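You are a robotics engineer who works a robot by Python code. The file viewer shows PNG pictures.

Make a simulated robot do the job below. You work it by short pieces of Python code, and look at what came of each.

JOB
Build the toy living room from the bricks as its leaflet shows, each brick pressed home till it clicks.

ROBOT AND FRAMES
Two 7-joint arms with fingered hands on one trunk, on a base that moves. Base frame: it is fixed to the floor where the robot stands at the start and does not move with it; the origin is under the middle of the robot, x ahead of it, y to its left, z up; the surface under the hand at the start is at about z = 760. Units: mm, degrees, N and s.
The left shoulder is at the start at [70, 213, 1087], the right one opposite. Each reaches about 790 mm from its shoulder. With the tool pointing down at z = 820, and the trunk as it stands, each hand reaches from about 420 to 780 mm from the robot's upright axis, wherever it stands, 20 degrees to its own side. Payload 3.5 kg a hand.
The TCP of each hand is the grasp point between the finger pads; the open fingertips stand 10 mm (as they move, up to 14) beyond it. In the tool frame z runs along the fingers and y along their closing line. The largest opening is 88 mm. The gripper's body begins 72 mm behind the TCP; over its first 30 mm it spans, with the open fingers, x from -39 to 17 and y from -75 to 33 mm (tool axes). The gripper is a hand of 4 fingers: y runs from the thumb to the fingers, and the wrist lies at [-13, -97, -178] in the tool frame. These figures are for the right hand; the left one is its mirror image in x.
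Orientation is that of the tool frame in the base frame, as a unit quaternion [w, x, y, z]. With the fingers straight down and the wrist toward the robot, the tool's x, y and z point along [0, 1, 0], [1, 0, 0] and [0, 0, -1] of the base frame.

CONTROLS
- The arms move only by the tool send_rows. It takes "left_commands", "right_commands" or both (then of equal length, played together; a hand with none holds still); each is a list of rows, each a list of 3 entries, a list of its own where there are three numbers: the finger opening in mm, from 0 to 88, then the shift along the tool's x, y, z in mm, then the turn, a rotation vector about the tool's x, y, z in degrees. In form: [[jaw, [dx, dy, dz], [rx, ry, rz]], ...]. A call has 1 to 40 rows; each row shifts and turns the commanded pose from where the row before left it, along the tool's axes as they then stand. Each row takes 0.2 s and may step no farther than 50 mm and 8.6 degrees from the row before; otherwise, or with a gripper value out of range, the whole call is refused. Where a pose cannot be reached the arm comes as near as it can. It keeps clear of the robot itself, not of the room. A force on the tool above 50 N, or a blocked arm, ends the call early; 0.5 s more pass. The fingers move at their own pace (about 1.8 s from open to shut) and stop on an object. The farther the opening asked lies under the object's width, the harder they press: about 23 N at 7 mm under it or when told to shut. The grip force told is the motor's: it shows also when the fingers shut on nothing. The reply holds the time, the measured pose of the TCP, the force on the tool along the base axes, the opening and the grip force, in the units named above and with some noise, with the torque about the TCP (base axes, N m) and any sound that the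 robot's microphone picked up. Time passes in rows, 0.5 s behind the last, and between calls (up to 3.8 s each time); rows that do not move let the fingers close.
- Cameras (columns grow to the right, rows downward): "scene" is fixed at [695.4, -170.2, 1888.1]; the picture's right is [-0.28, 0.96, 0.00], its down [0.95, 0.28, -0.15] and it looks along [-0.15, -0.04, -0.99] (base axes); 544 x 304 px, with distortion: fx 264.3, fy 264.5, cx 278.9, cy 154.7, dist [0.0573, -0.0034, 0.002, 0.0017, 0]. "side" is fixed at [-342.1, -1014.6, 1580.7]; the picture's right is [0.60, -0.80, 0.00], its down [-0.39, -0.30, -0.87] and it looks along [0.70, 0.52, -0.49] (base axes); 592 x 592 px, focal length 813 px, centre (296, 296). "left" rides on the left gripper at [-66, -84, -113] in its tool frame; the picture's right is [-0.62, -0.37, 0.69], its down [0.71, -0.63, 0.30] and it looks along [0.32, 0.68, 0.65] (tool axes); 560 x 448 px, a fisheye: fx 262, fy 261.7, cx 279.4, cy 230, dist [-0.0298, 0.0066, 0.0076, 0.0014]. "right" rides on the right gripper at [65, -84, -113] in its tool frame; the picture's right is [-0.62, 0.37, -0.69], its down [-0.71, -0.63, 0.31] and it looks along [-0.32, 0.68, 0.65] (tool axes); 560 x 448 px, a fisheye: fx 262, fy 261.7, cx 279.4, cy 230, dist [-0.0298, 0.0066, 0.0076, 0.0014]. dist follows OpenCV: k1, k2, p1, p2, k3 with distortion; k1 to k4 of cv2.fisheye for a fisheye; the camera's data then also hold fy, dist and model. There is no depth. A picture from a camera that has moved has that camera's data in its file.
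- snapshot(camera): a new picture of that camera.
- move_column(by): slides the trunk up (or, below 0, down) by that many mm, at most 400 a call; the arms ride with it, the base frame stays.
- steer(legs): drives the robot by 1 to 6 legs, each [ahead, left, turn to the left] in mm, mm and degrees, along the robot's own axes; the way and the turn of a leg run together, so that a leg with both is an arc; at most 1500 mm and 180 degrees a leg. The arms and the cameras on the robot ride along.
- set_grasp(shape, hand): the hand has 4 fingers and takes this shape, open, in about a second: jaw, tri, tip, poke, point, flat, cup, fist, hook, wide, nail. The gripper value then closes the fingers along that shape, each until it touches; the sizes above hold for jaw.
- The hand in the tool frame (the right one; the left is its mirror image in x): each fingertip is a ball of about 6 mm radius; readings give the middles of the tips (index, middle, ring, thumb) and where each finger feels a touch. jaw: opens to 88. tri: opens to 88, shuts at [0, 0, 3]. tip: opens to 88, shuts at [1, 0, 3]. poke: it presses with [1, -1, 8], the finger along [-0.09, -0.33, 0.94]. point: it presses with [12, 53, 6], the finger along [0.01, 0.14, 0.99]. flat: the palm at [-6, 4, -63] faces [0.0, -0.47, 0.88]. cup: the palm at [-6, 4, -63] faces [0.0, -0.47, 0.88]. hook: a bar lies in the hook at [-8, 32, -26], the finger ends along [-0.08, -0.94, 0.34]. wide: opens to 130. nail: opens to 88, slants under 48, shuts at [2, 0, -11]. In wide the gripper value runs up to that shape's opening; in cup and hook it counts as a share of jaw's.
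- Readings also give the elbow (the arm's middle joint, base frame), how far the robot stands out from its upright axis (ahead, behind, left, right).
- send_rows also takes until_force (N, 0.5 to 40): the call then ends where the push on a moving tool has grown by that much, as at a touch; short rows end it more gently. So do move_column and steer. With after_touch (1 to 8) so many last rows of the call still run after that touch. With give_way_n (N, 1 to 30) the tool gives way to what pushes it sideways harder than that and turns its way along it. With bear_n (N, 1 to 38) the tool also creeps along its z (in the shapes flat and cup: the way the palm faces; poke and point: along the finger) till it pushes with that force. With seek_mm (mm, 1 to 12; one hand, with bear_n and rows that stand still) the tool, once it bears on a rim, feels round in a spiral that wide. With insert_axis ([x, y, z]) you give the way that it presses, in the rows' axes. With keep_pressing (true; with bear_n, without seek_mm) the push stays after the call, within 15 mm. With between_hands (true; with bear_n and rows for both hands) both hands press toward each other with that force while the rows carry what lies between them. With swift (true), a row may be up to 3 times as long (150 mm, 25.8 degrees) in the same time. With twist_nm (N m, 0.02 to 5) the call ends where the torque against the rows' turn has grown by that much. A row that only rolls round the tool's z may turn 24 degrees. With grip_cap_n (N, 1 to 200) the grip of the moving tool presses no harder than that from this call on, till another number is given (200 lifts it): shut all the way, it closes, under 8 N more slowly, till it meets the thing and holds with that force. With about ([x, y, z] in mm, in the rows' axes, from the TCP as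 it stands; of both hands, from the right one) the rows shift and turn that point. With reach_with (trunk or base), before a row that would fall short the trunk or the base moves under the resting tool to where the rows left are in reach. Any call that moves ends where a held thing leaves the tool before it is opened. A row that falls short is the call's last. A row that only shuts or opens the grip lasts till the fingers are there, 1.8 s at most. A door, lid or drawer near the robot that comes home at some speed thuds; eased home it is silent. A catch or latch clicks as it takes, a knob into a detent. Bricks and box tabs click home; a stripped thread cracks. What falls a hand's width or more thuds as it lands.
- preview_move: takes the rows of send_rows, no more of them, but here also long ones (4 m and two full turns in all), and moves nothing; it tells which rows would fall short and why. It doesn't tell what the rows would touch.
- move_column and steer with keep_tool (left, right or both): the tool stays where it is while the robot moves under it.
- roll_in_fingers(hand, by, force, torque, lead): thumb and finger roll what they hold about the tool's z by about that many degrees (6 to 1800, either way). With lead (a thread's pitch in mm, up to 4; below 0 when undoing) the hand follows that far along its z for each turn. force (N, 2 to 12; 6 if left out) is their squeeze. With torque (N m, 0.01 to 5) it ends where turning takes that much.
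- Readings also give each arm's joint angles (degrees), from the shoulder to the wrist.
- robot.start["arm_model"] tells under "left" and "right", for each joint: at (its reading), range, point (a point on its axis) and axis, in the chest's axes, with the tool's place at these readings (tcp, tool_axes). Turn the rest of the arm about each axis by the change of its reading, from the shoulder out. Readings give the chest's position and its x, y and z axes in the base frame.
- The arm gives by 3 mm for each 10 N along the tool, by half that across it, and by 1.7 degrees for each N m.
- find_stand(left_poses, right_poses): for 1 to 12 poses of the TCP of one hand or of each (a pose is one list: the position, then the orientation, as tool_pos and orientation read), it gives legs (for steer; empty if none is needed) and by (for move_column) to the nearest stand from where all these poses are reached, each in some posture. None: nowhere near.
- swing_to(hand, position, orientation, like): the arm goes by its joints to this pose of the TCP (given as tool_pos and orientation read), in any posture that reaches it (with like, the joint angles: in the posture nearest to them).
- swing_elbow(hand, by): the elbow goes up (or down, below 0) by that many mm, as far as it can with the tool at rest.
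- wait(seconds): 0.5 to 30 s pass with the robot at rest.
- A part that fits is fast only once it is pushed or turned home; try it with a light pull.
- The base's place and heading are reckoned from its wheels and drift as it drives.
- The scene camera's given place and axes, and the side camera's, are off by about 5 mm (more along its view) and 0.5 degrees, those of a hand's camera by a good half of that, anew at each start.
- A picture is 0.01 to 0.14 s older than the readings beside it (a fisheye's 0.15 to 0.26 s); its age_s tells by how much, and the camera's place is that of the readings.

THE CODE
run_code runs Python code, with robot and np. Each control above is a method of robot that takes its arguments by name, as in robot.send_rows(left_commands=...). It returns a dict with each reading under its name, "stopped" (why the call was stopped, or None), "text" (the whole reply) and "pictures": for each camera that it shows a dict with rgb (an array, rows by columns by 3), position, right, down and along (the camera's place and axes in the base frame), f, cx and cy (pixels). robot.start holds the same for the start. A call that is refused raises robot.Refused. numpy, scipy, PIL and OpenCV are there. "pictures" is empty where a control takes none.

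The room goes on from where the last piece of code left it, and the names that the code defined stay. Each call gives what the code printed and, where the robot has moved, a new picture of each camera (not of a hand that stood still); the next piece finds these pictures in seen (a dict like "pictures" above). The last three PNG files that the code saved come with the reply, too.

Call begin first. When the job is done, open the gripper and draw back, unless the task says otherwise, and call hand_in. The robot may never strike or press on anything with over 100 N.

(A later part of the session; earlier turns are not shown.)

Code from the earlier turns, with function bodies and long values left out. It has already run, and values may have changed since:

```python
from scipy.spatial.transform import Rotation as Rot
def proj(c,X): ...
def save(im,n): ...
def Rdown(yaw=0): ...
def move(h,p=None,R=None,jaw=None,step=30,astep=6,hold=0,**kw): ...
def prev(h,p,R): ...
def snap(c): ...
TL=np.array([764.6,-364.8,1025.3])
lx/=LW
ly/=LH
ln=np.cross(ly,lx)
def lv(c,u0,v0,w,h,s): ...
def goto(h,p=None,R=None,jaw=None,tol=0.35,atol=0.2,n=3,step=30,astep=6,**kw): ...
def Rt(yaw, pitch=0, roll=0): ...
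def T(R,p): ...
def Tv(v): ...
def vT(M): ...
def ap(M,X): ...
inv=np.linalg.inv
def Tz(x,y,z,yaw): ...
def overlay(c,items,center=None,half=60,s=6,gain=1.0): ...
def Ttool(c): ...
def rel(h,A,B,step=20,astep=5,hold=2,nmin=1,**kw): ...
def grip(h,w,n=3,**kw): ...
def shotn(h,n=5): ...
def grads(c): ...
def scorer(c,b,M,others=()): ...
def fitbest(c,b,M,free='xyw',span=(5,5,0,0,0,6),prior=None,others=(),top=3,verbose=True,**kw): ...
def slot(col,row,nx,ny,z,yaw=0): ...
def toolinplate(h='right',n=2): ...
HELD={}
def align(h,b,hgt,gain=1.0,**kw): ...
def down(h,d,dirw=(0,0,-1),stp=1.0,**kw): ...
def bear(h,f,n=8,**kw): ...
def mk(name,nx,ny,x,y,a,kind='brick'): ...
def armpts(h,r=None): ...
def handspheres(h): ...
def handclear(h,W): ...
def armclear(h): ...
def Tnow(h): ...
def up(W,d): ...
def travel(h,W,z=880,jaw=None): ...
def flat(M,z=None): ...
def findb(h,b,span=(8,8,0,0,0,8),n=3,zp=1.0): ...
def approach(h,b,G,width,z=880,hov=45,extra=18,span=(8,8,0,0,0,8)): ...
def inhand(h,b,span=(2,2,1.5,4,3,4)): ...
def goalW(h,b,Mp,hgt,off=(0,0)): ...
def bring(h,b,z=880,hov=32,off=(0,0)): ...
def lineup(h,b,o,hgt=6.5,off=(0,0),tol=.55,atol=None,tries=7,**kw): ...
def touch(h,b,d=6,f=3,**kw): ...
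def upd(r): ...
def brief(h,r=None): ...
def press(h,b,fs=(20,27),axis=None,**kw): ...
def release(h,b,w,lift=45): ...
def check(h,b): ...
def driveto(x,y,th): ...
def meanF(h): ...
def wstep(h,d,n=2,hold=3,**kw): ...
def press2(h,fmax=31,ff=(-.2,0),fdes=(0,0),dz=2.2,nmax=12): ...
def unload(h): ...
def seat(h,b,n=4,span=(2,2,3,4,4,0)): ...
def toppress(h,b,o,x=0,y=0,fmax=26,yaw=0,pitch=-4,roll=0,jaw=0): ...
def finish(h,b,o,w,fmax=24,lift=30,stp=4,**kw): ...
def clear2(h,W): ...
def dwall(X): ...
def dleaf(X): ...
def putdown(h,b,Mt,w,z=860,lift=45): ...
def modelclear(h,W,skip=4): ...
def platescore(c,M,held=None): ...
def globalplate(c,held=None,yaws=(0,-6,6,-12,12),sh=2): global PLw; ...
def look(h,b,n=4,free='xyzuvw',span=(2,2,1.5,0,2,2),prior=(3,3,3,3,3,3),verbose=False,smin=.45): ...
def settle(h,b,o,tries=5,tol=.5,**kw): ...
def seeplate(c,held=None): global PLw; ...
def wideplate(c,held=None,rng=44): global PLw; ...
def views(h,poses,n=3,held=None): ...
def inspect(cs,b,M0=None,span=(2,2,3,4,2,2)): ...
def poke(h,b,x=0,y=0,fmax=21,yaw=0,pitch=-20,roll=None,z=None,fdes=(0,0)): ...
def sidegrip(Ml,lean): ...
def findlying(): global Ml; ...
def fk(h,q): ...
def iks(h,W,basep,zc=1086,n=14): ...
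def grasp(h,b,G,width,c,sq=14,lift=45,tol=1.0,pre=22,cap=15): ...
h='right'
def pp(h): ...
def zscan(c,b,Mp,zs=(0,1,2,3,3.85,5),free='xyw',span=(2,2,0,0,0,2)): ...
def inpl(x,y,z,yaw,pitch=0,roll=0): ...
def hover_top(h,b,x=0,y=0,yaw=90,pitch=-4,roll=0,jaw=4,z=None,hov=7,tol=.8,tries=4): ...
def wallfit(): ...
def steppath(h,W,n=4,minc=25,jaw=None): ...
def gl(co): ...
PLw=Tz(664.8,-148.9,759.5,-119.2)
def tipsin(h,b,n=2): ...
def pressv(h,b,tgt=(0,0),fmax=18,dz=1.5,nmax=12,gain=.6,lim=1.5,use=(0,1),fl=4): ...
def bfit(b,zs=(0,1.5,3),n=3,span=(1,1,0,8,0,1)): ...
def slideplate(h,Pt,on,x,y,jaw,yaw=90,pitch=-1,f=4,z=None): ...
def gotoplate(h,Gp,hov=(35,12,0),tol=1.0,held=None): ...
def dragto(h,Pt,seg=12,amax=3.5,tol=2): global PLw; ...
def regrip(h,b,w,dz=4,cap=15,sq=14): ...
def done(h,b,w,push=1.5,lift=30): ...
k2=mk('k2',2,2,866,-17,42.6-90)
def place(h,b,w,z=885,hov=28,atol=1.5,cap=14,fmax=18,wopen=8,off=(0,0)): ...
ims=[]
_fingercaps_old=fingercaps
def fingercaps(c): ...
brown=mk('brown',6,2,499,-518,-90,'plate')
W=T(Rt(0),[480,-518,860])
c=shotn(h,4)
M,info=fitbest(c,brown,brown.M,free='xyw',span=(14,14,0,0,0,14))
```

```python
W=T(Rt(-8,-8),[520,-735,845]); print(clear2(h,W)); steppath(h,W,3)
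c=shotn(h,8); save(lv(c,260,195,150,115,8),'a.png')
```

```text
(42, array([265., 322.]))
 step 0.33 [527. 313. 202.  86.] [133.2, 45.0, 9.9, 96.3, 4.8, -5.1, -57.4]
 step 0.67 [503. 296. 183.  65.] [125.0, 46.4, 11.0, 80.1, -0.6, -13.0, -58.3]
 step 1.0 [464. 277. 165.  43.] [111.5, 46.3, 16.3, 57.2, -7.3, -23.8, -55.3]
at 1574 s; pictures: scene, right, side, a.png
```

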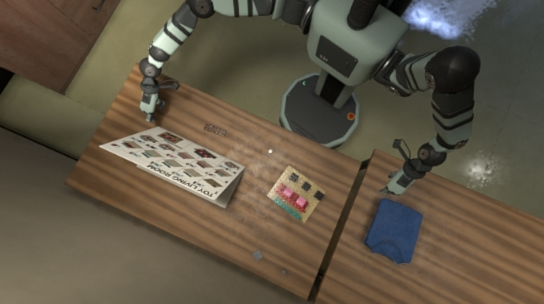

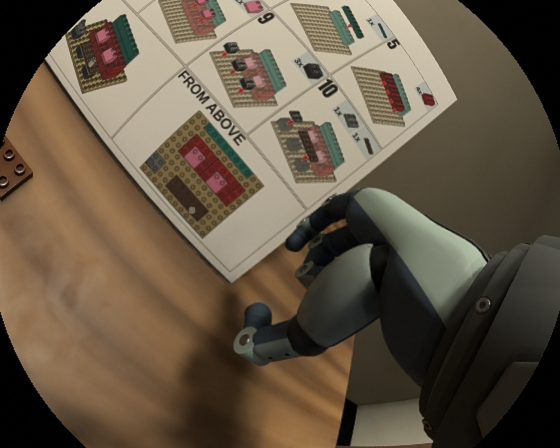

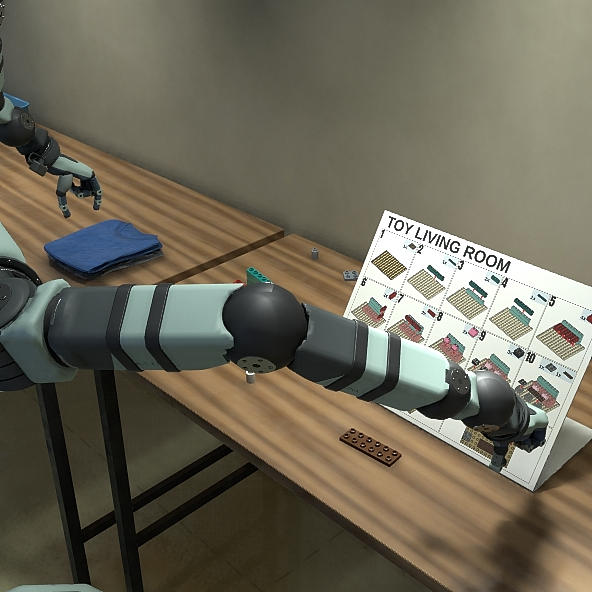

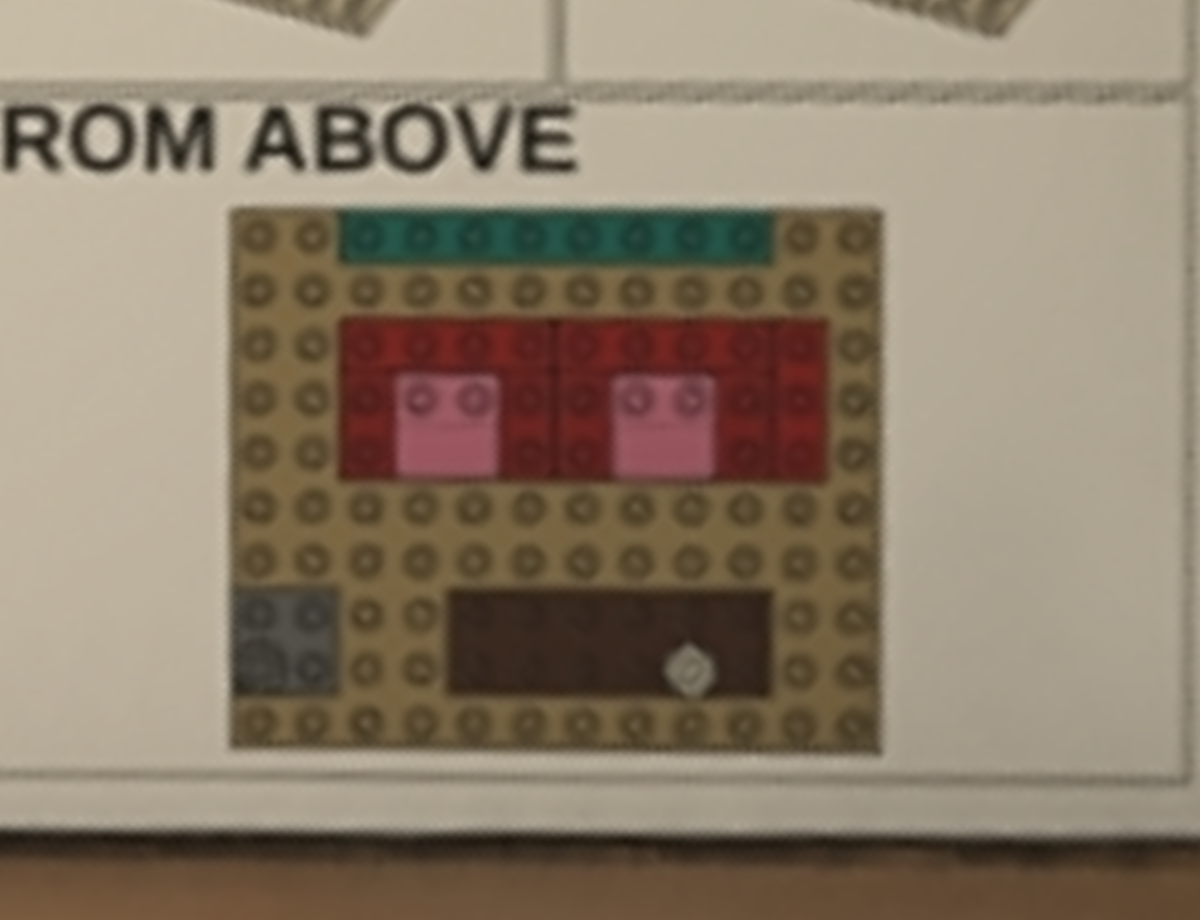

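```python
def gripN(zc,yaw=0,pitch=0,roll=0,x=0,y=0):
    R=Rdown(90+yaw)@Rot.from_euler('xy',[pitch,roll],degrees=True).as_matrix(); return T(R,np.array([x,y,zc])-R@np.array([1.0,-0.8,-11]))
b=brown; G=gripN(7,0); W=up(b.M@G,70); steppath(h,W,2)
grip(h,43,3)
def nailhover(h,b,G,hovs=(35,14),tol=.8):
    for z in hovs:
        c,s=findb(h,b,(4,4,0,0,0,3)); assert s>.42
        r=rel(h,Ttool(c),up(b.M@G,z),step=10); assert not r['stopped']
    for i in range(4):
        c,s=findb(h,b,(2,2,0,0,0,2)); E=vT(inv(up(b.M@G,hovs[-1]))@Ttool(c)); print(' tool off',E)
        if max(abs(E[0]),abs(E[1])/1.5)<tol or i==3: break
        A=Ttool(c); rel(h,A,A@Tv(.8*vT(inv(A)@up(b.M@G,hovs[-1]))))
    return c
c=nailhover(h,b,G)
r=down(h,20,until_force=2.5); grip(h,43,2); brief(h)
c,s=findb(h,b,(2,2,0,0,0,2)); print('tips in brick',ap(inv(b.M)@Ttool(c),c['tips'][[0,3]]).ravel())
save(overlay(c,[(b,b.M)],half=90,s=5,gain=1.6),'a.png')
```

```text
step 0.5 [497. 286. 173.  56.] [125.2, 44.5, 12.4, 86.4, 1.9, -6.5, -56.2]
 step 1.0 [497. 289. 184.  72.] [128.2, 38.5, 16.2, 103.7, 9.7, 5.3, -49.2]
 find brown [ 501.67 -518.91  759.81  -93.89] moved [-1.02  0.47  0.07] n 439 0.91 score 0.68
 find brown [ 501.26 -519.08  759.53  -93.79] moved [ 0.19 -0.4   0.1 ] n 377 0.81 score 0.67
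 find brown [ 500.05 -519.1   759.19  -93.93] moved [ 0.1  -1.2  -0.14] n 323 0.76 score 0.65
 tool off [-1.15  1.4  -0.01 -0.49 -0.15  0.2 ]
 find brown [ 501.98 -520.37  760.15  -93.76] moved [1.13 2.01 0.17] n 347 0.73 score 0.69
 tool off [ 0.63  0.15  0.05  0.07 -0.41 -0.2 ]
  [stopped: stopped in row 17 (right hand): the force on the tool changed by as much as was asked; the comm ]
 t 1585.3 p [501.9, -519.6, 755.3] F [0.15, -0.03, 0.19] w 42.2 g 0.1 tips [1.1, 26.8, -11.6] [0.0, -27.9, -10.8] touch None
 find brown [ 500.98 -518.63  758.55  -93.8 ] moved [-1.67 -1.11 -0.03] n 316 0.72 score 0.62
tips in brick [ -0.38  27.8    8.31   0.94 -26.9    7.59]
at 1585 s; pictures: scene, right, side, a.png
```

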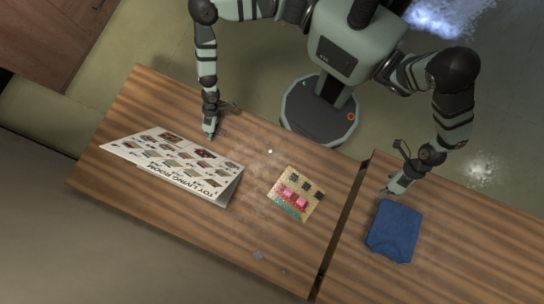

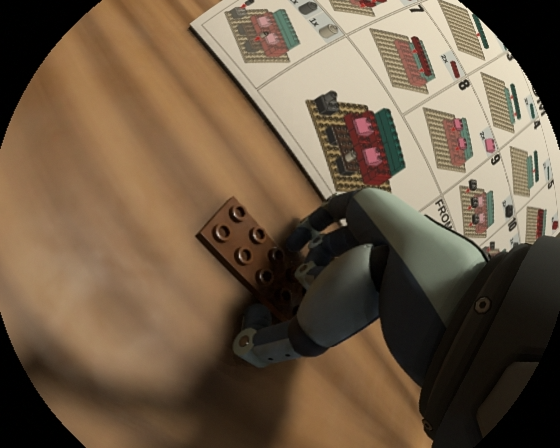

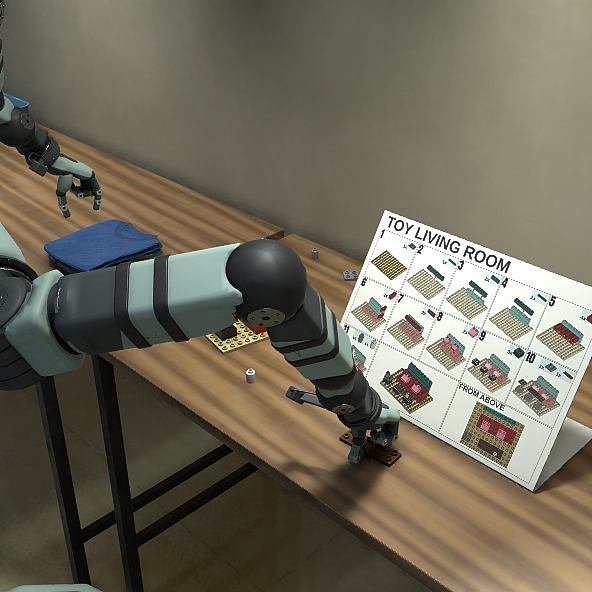

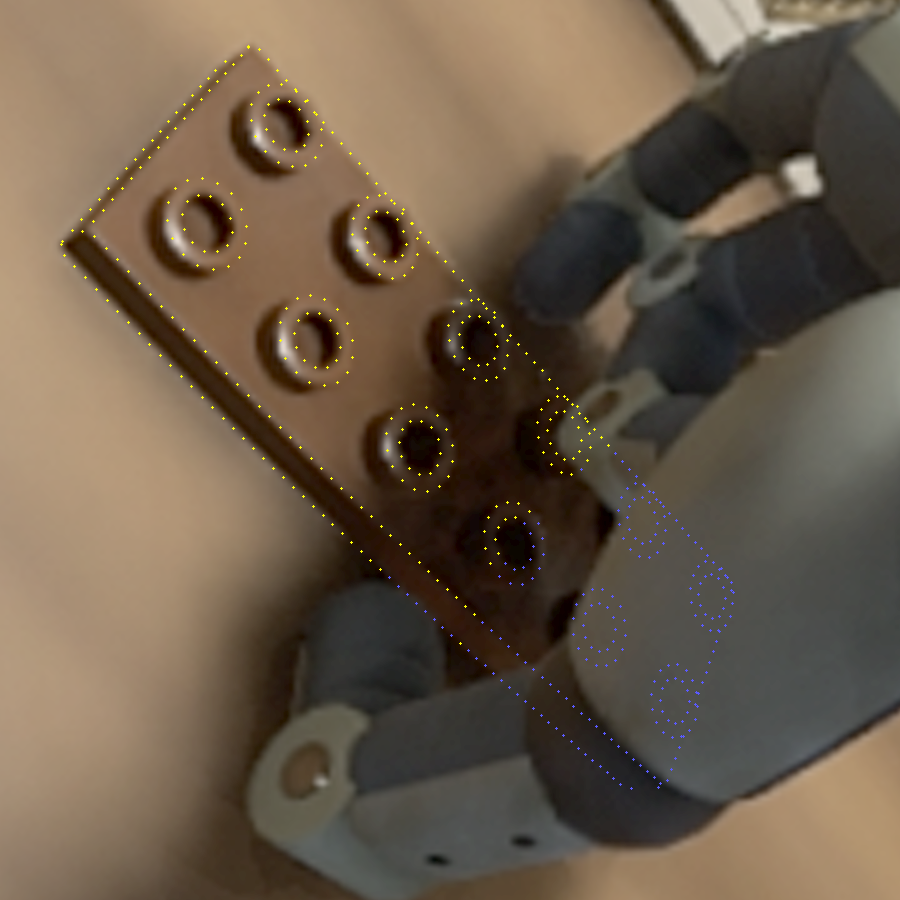

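```python
r=grip(h,43,3,bear_n=3); brief(h)
r=grip(h,0,7,grip_cap_n=5,bear_n=3); brief(h)
c=shotn(h,3); M,info=fitbest(c,b,b.M,free='xyzuvw',span=(3,3,1.5,4,2,3),prior=(3,3,2,4,4,4)); print(vT(inv(b.M)@M)); HELD[h]=inv(Ttool(c))@M
r=down(h,-16,stp=8); grip(h,0,2); brief(h)
o=inhand(h,b); Ri=inv(HELD[h]); print(' tips in brick',ap(Ri,o[0]['tips'][[0,3]]).ravel(),vT(o[1]))
save(overlay(o[0],[(b,o[1])],half=90,s=5,gain=1.6),'a.png')
```

```text
t 1586.1 p [501.8, -519.4, 755.0] F [-0.02, -0.39, 3.02] w 42.3 g 0.1 tips [1.1, 26.8, -11.6] [0.0, -27.9, -10.8] touch [[2.1, 24.9, -3.7], None, None, [-3.8, -24.2, -4.0]]
 t 1588.0 p [501.6, -519.1, 756.0] F [0.72, -0.12, 2.58] w 27.4 g 4.5 tips [0.4, 18.9, -10.6] [1.7, -21.5, -11.3] touch [[1.8, 14.7, -9.7], None, None, [0.7, -15.6, -10.1]]
brown n 307 inl 0.77 rms 0.34 score 0.678 sd [0.08 0.2  0.24 0.29 0.28 0.21]
[-0.39 -0.13  1.73 -0.33 -0.03 -0.12]
 t 1589.2 p [500.9, -522.1, 770.1] F [0.2, 0.07, -0.25] w 27.0 g 5.1 tips [1.7, 18.7, -11.9] [1.1, -20.6, -10.9] touch [[0.1, 14.8, -7.6], None, None, [-0.8, -17.1, -6.6]]
brown n 300 inl 0.76 rms 0.35 score 0.643 sd [0.08 0.19 0.28 0.33 0.33 0.21]
 slip [-0.04 -0.15 -1.57  4.79 -3.56  0.41] w 27.0
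 tips in brick [ -0.37  20.31   7.65   0.22 -18.95   9.71] [ 500.02 -521.18  772.81    0.46   -6.4   -93.41]
at 1589 s; pictures: scene, right, side, a.png
```

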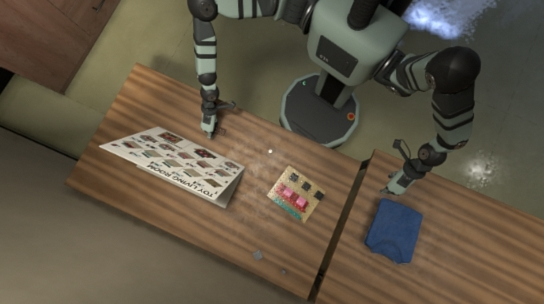

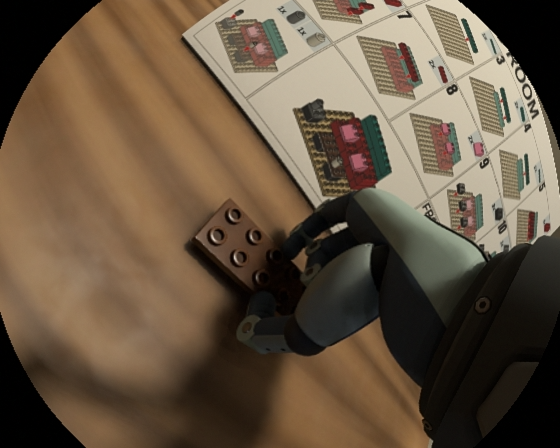

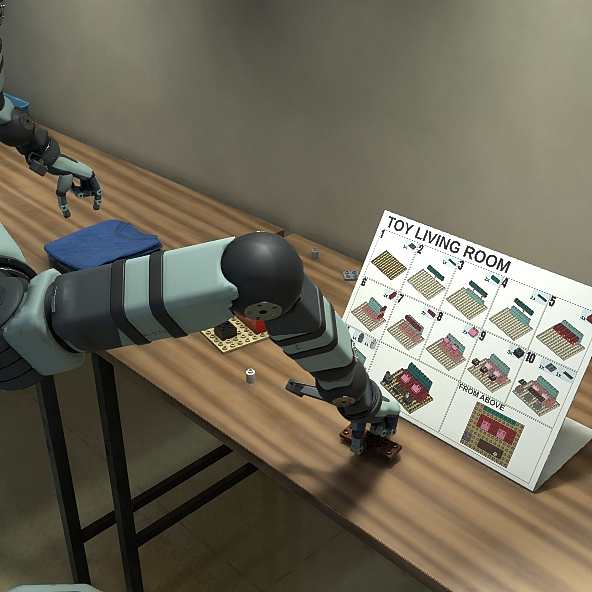

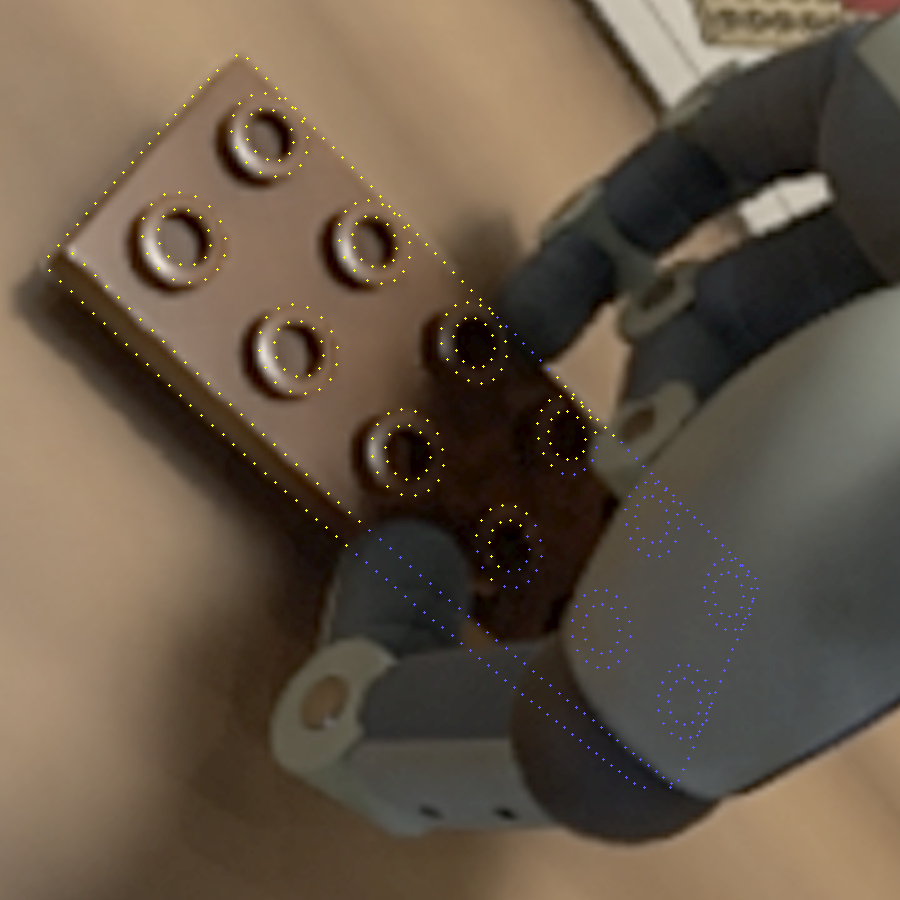

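```python
for i in range(3):
    grip(h,0,12); brief(h); o=inhand(h,b); Ri=inv(HELD[h]); print(' tips in brick',ap(Ri,o[0]['tips'][[0,3]]).ravel(),vT(o[1]))
save(overlay(o[0],[(b,o[1])],half=90,s=5,gain=1.6),'a.png')
```

```text
t 1591.7 p [500.9, -522.0, 770.1] F [-0.15, 0.1, -0.25] w 27.0 g 5.0 tips [1.7, 18.7, -11.9] [1.1, -20.6, -10.9] touch [[-0.2, 15.6, -8.0], None, None, [-0.9, -16.6, -6.2]]
brown n 293 inl 0.75 rms 0.34 score 0.633 sd [0.08 0.2  0.29 0.34 0.33 0.21]
 slip [ 0.02  0.23 -0.34  0.16  0.08  0.06] w 27.0
 tips in brick [ -0.38  20.09   7.93   0.17 -19.16  10.1 ] [ 500.27 -521.14  772.49    0.65   -6.46  -93.33]
 t 1594.2 p [500.9, -522.0, 770.1] F [0.08, 0.19, -0.23] w 26.7 g 4.7 tips [1.7, 18.7, -11.9] [2.1, -21.9, -12.0] touch [[-0.2, 15.2, -9.2], None, None, [-0.4, -17.0, -6.3]]
brown n 298 inl 0.73 rms 0.34 score 0.634 sd [0.07 0.19 0.28 0.33 0.33 0.21]
 slip [-0.01 -0.03  0.04 -0.02  0.02  0.03] w 26.7
 tips in brick [ -0.36  20.12   7.9   -0.78 -20.34  11.31] [ 500.24 -521.13  772.53    0.65   -6.43  -93.3 ]
 t 1596.7 p [500.9, -522.0, 770.1] F [0.11, 0.12, -0.14] w 26.4 g 5.1 tips [2.1, 18.4, -11.3] [2.1, -21.9, -12.0] touch [[0.6, 14.8, -9.1], None, None, [-0.7, -17.0, -5.2]]
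brown n 297 inl 0.71 rms 0.36 score 0.647 sd [0.1  0.2  0.29 0.34 0.37 0.23]
 slip [-0.28 -0.   -0.45  0.97  0.49 -1.63] w 26.4
 tips in brick [ -1.14  19.88   7.45  -0.02 -20.14  12.1 ] [ 500.3  -520.87  772.06    1.89   -6.86  -94.85]
at 1597 s; pictures: scene, side, a.png
```

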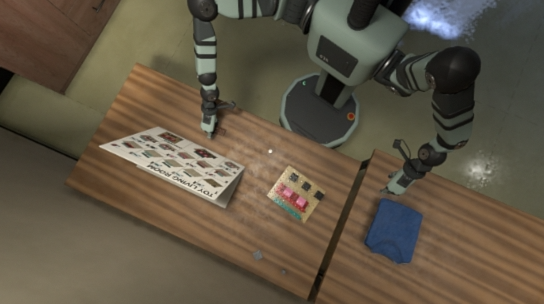

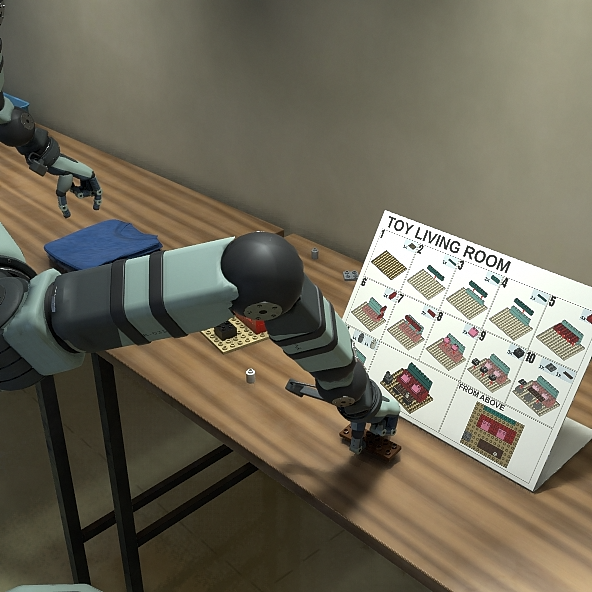

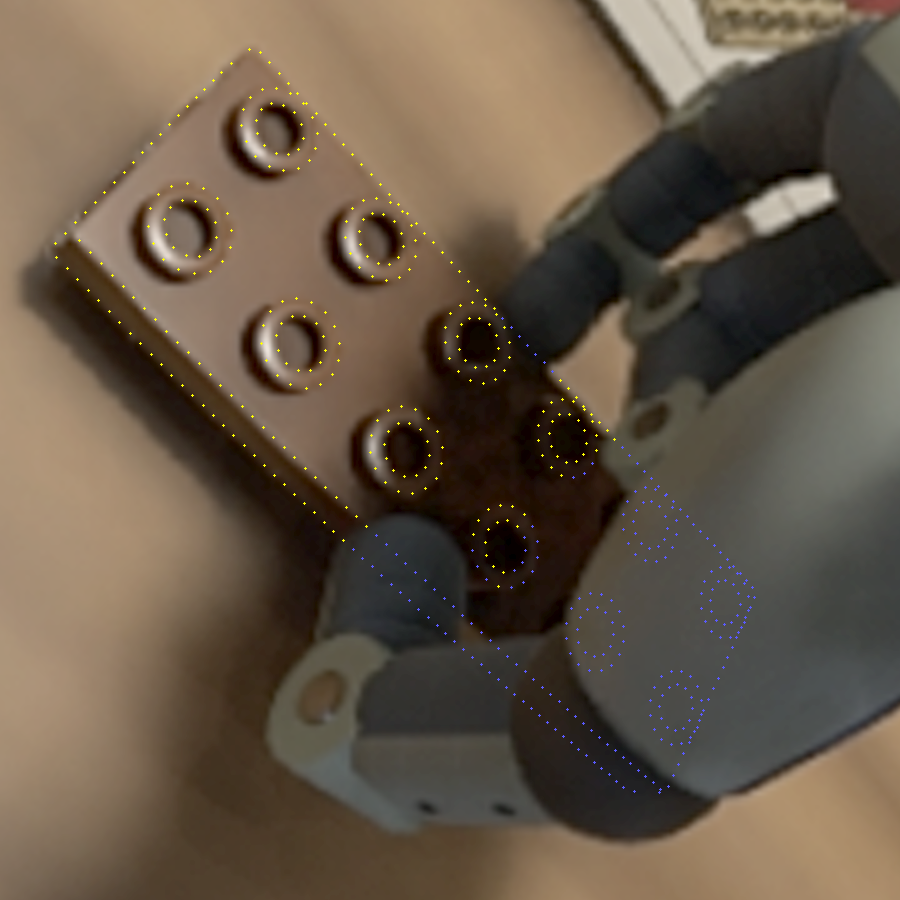

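```python
for i in range(3):
    grip(h,0,18); brief(h); o=inhand(h,b); Ri=inv(HELD[h]); print(' tips in brick',ap(Ri,o[0]['tips'][[0,3]]).ravel(),vT(o[1]))
```

```text
t 1600.4 p [500.9, -522.0, 770.1] F [-0.02, -0.23, -0.19] w 26.4 g 4.6 tips [1.3, 19.2, -10.6] [2.1, -21.9, -12.0] touch [[-0.3, 14.1, -8.1], None, None, [-0.9, -16.7, -5.7]]
brown n 293 inl 0.66 rms 0.35 score 0.655 sd [0.12 0.2  0.29 0.34 0.39 0.24]
 slip [ 0.73  0.57 -0.57 -0.07 -1.05  0.87] w 26.4
 tips in brick [ -0.68  20.06   7.26  -0.83 -20.71  12.66] [ 500.85 -521.68  771.58    0.92   -7.6   -94.02]
 t 1604.1 p [500.9, -522.0, 770.1] F [-0.12, 0.03, -0.08] w 26.4 g 5.4 tips [1.3, 19.2, -10.6] [2.1, -21.9, -12.0] touch [[-0.4, 15.4, -7.8], None, None, [-1.3, -16.5, -6.1]]
brown n 295 inl 0.76 rms 0.34 score 0.659 sd [0.08 0.18 0.26 0.32 0.34 0.22]
 slip [-0.68 -0.86  1.24 -0.89  0.06 -0.1 ] w 26.4
 tips in brick [ -0.04  20.82   6.34  -0.13 -20.03  11.12] [ 499.94 -520.85  772.68    0.3    -6.82  -94.17]
 t 1607.8 p [500.9, -522.0, 770.1] F [0.05, -0.06, -0.05] w 26.4 g 4.9 tips [1.3, 19.2, -10.6] [2.1, -21.9, -12.0] touch [[0.6, 15.6, -8.2], None, None, [-1.1, -16.8, -6.6]]
brown n 293 inl 0.78 rms 0.35 score 0.657 sd [0.08 0.18 0.25 0.32 0.34 0.21]
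 slip [-0.03 -0.03  0.05 -0.13  0.15  0.13] w 26.4
 tips in brick [  0.01  20.83   6.34  -0.18 -20.03  11.02] [ 499.91 -520.82  772.73    0.31   -6.6   -94.05]
at 1608 s; pictures: scene, side
```

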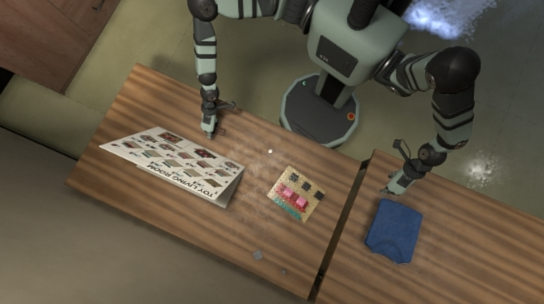

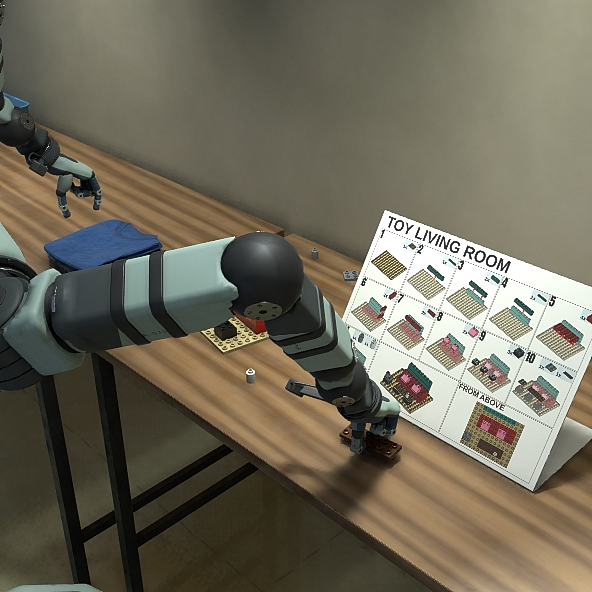

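```python
b.goal=slot(4,7,6,2,19.2)
down(h,-45,stp=8)
Wg=goalW(h,b,PLw,30); print(vT(Wg)[:3],np.degrees(np.arctan2(Wg[1,1],Wg[0,1])),modelclear(h,goalW(h,b,PLw,0)))
Wm=Wg.copy(); Wm[:3,3]=[510,-190,820]
r=move(h,Wm[:3,3],Wm[:3,:3],step=14,astep=2); brief(h); print(armclear(h),r['right_joint angles'])
prev(h,Wg[:3,3],Wg[:3,:3]); W0=goalW(h,b,PLw,-5); prev(h,W0[:3,3],W0[:3,:3])
o=inhand(h,b); Ri=inv(HELD[h]); print(' tips in brick',ap(Ri,o[0]['tips'][[0,3]]).ravel(),vT(o[1]))
```

```text
[ 615.19 -105.94  812.45] -19.040188702443764 0
  off [ 2.2 -0.2  2.9] [ 0.19  0.   -0.15]
 t 1615.4 p [512.2, -190.2, 822.9] F [0.8, -0.9, 0.4] w 26.4 g 4.9 tips [1.3, 19.2, -10.6] [2.1, -21.9, -12.0] touch [[0.3, 15.2, -7.5], None, None, [-0.6, -16.5, -6.4]]
[413. 329. 240. 153.] [122.3, -10.4, 50.2, 110.2, 48.6, 14.8, 26.1]
every row is in reach
right fingertips at the last pose, as now bent (base frame): [[633.0, -111.0, 822.0], [612.0, -115.0, 860.0], [606.0, -129.0, 865.0], [596.0, -98.0, 825.0]]
every row is in reach
right fingertips at the last pose, as now bent (base frame): [[633.0, -111.0, 787.0], [613.0, -115.0, 825.0], [606.0, -128.0, 830.0], [596.0, -98.0, 790.0]]
brown n 297 inl 0.76 rms 0.34 score 0.66 sd [0.07 0.18 0.28 0.33 0.34 0.21]
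 slip [ 0.23  0.33 -0.48  0.29 -1.83  0.13] w 26.4
 tips in brick [  0.04  20.53   6.72  -0.09 -20.31  11.61] [ 511.93 -189.37  825.19   -1.38   -1.58 -109.77]
at 1615 s; pictures: scene, right, side
```

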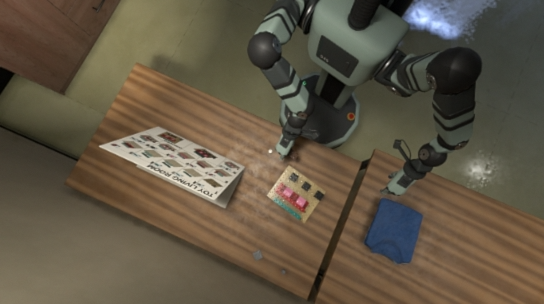

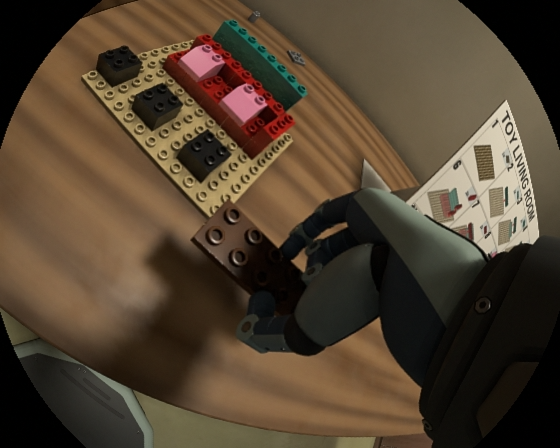

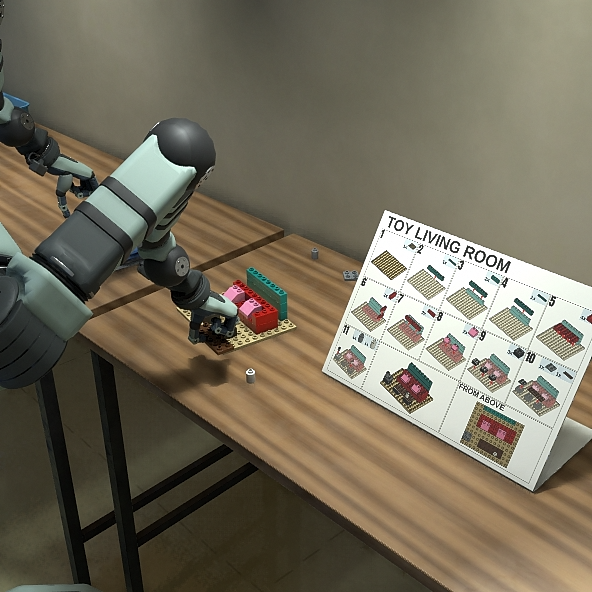

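```python
Wg=goalW(h,b,PLw,28); r=goto(h,Wg[:3,3],Wg[:3,:3],n=1,tol=3,atol=1,step=14,astep=2)
o=look(h,b,span=(2,2,1.5,2,2,2)); print(vT(PLw))
o,ok=lineup(h,b,o,hgt=7,tol=.5,atol=.7,tries=6); print('==',ok,vT(PLw)[[0,1,5]],meanF(h))
save(overlay(o[0],[(b,o[1]),(k2,o[2]@k2.goal,(0,255,0))],half=90,s=5,gain=1.6),'a.png')
```

```text
err [ 2.34 -1.88 26.91  0.43 -0.43 -0.25] slip [ 0.   0.1 -0.1  0.5 -0.7 -0.1] | n 292 0.76 0.64 | pl 31 0.99
[ 667.12 -103.29  759.92   -0.28   -0.49 -109.61]
 err [1.02 1.43 7.67 0.18 0.61 0.29] slip [-0.   0.2 -0.3  0.2  0.5  0.4] | n 288 0.75 0.61 | pl 29 0.99
 err [ 0.18 -0.57  7.23 -0.5   0.26  0.21] slip [-0.  -0.1  0.1 -0.3 -0.1 -0.1] | n 282 0.7 0.61 | pl 29 0.97
 err [ 0.8   0.06  7.02  0.47 -0.81 -0.19] slip [ 0.3  0.1 -0.1  0.4 -0.9 -0.4] | n 286 0.71 0.61 | pl 29 0.98
 err [-0.37  0.59  6.78 -0.09  0.36  0.29] slip [-0.3 -0.1  0.2 -0.2  0.8  0.5] | n 281 0.75 0.6 | pl 28 0.98
 err [-0.38 -0.34  6.69 -0.29  0.27  0.27] slip [ 0.  -0.1  0.1 -0.1 -0.1 -0.1] | n 283 0.73 0.6 | pl 29 0.99
== True [ 667.25 -102.9  -109.72] [-0.37  0.01 -0.17]
at 1622 s; pictures: scene, right, side, a.png
```

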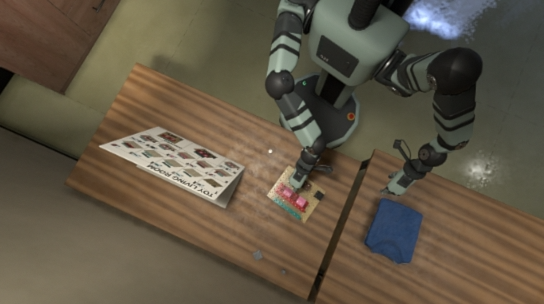

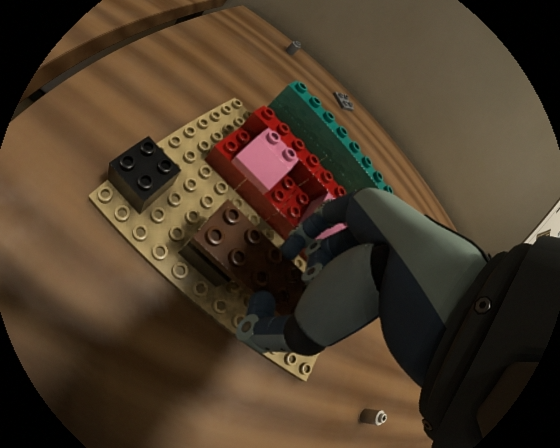

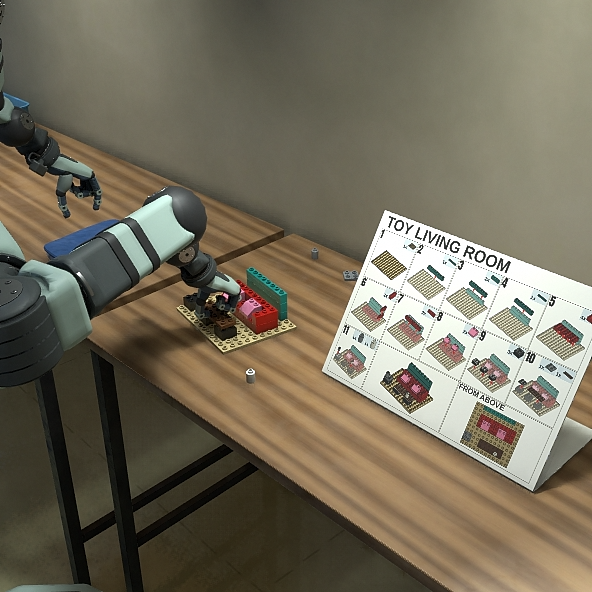

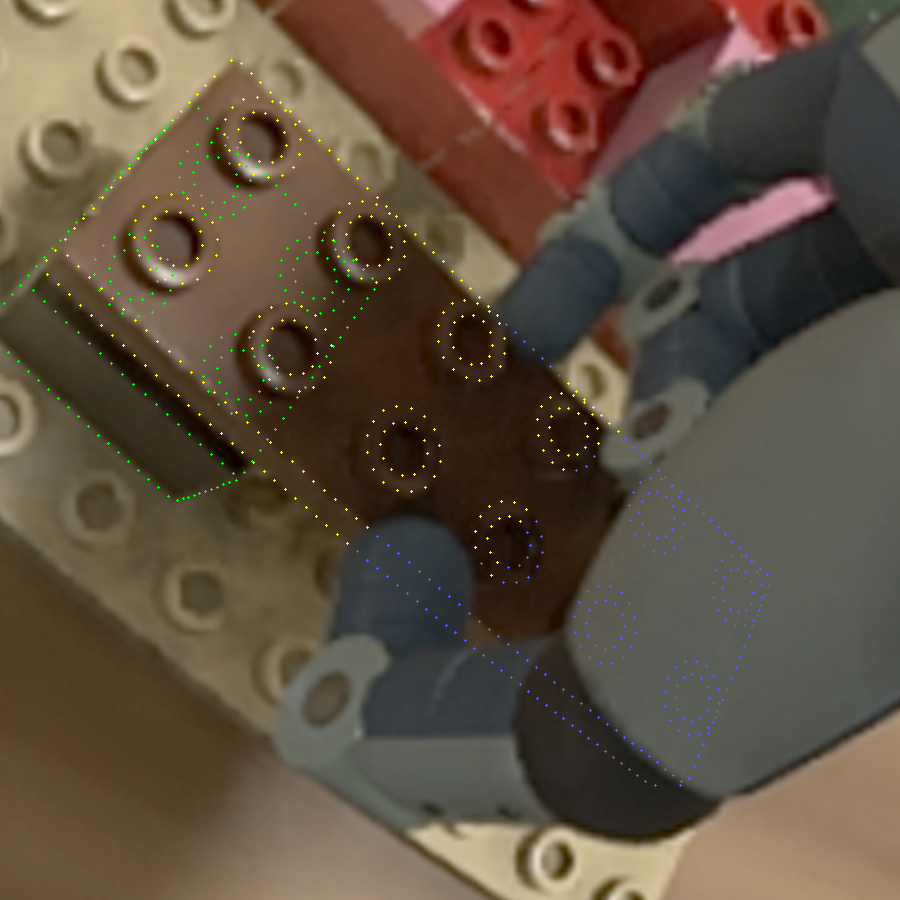

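```python
o=touch(h,b,d=7,f=2); grip(h,0,2); brief(h)
c=shotn(h,6); Mp,ip=seeplate(c,(b,Ttool(c)@HELD[h])); zscan(c,b,Mp,zs=(2,3,3.85,5),free='xyw')
save(overlay(c,[(b,Mp@Tz(0,0,3,0)@b.goal),(k2,Mp@k2.goal,(0,255,0))],center=ap(Mp@b.goal,[-30,-5,3]),half=50,s=9,gain=1.6),'a.png')
save(overlay(c,[],center=ap(Mp@b.goal,[-30,-5,3]),half=50,s=9,gain=1.8),'b.png')
```

```text
[stopped: stopped in row 6 (right hand): the force on the tool changed by as much as was asked; the comma ]
 F [0.0, 0.2, -0.3]
 err [-1.14 -0.07  3.94  0.51  0.44  0.5 ] slip [ 0.1  0.3 -0.1  0.7  0.2  0.2] | n 281 0.73 0.6 | pl 31 0.97
 t 1624.3 p [616.2, -102.1, 787.6] F [0.06, 0.17, 0.07] w 26.5 g 4.7 tips [1.3, 19.2, -10.6] [1.1, -20.5, -10.4] touch [[0.7, 15.3, -8.3], None, None, [-1.0, -15.6, -6.3]]
  z 2 [-0.41  1.04  2.    0.    0.    1.27] n 269 0.59 0.4 0.583
  z 3 [-0.87  0.39  3.    0.    0.    0.97] n 277 0.65 0.37 0.592
  z 3.85 [-1.02 -0.19  3.85 -0.   -0.    0.78] n 275 0.73 0.35 0.603
  z 5 [-1.17 -0.91  5.   -0.   -0.    0.62] n 290 0.7 0.38 0.595
at 1624 s; pictures: scene, side, a.png, b.png
```

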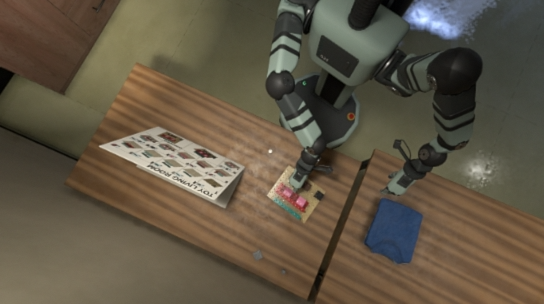

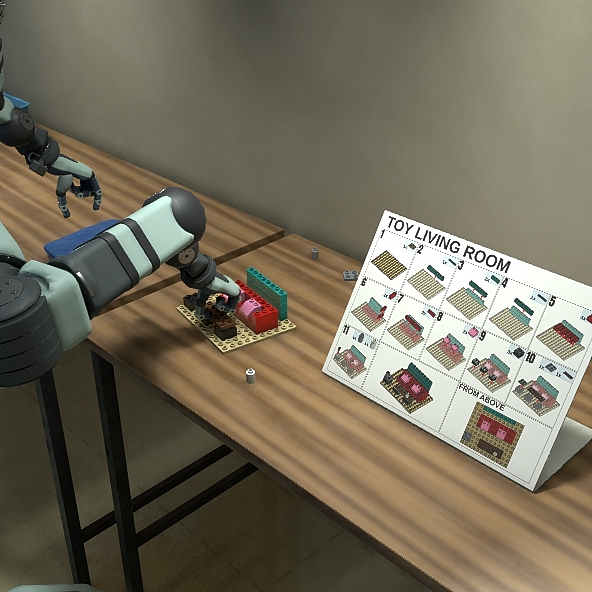

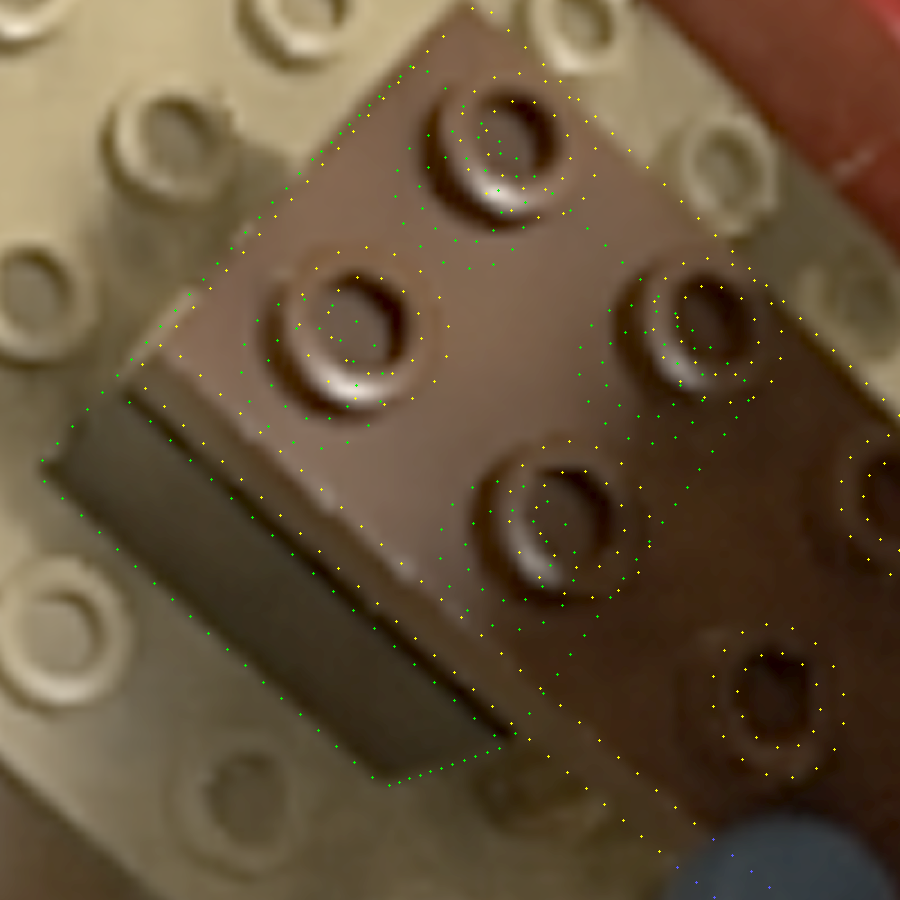

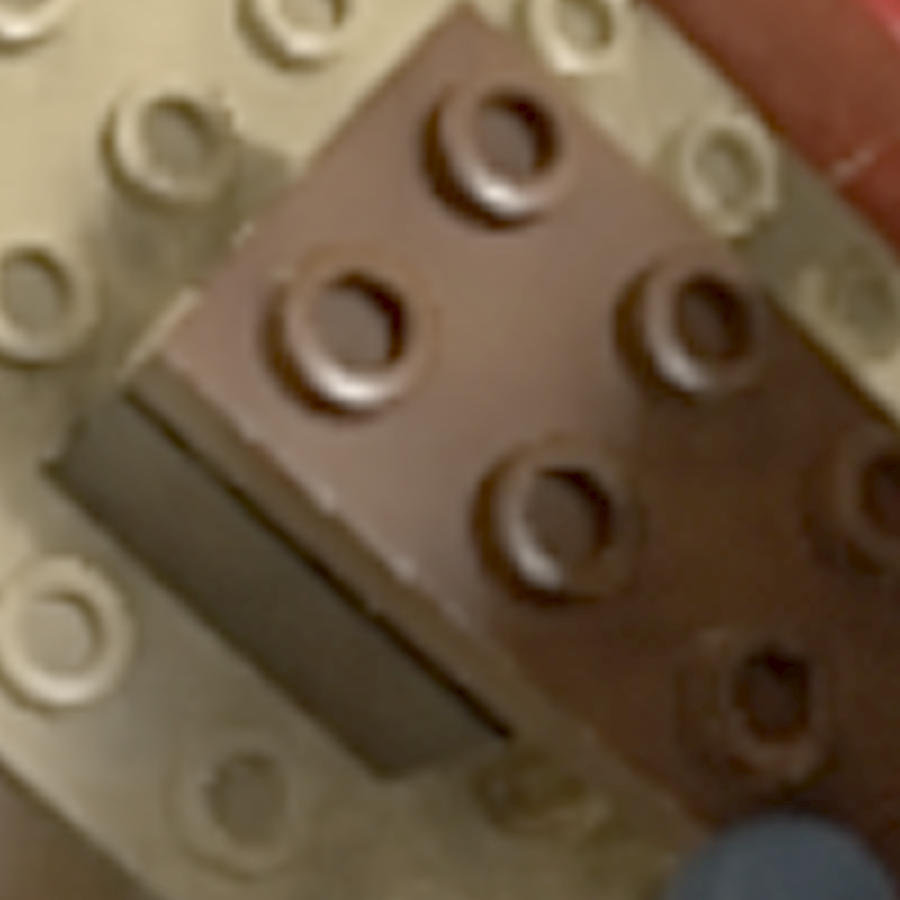

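```python
o=look(h,b,span=(1,1,1.5,0,1,1))
o,ok=settle(h,b,o,tries=5,tol=.45); print(ok,vT(PLw)[[0,1,5]]); brief(h)
press2(h,fmax=2.5,dz=1.0,nmax=3); o=look(h,b,span=(1,1,1.5,0,1,1)); zscan(o[0],b,o[2],zs=(2,3,3.85),free='xyw')
save(overlay(o[0],[],center=ap(o[2]@b.goal,[-30,-5,3]),half=50,s=9,gain=1.8),'b.png')
```

```text
err [-1.07 -0.34  4.15  0.25 -0.05  0.71] slip [ 0.1 -0.1  0.1 -0.3 -0.5  0.2] | n 280 0.72 0.6 | pl 32 0.97
  F [0.54 0.28 0.76]
 err [ 0.02  0.02  3.59  0.31  0.43 -0.03] slip [-0.   0.  -0.   0.2  0.5  0.3] | n 273 0.76 0.6 | pl 32 0.97
True [ 667.37 -103.95 -109.48]
 t 1625.2 p [616.6, -103.3, 786.4] F [0.54, 0.28, 0.76] w 26.5 g 4.9 tips [1.3, 19.2, -10.6] [1.1, -20.5, -10.4] touch [[-0.3, 14.7, -7.9], None, None, [-1.3, -15.8, -5.7]]
 press [[1.2, 0.9, 3.4]] travel 1.0
 err [ 0.05 -0.06  3.6   0.53  0.45  0.  ] slip [ 0.   0.   0.4  0.1 -0.   0.1] | n 279 0.73 0.6 | pl 31 0.96
  z 2 [ 0.72  0.91  2.   -0.    0.    0.17] n 281 0.6 0.38 0.595
  z 3 [ 0.31  0.29  3.   -0.    0.   -0.05] n 282 0.65 0.38 0.599
  z 3.85 [ 0.07 -0.25  3.85 -0.   -0.   -0.18] n 281 0.69 0.37 0.603
at 1626 s; pictures: scene, side, b.png
```

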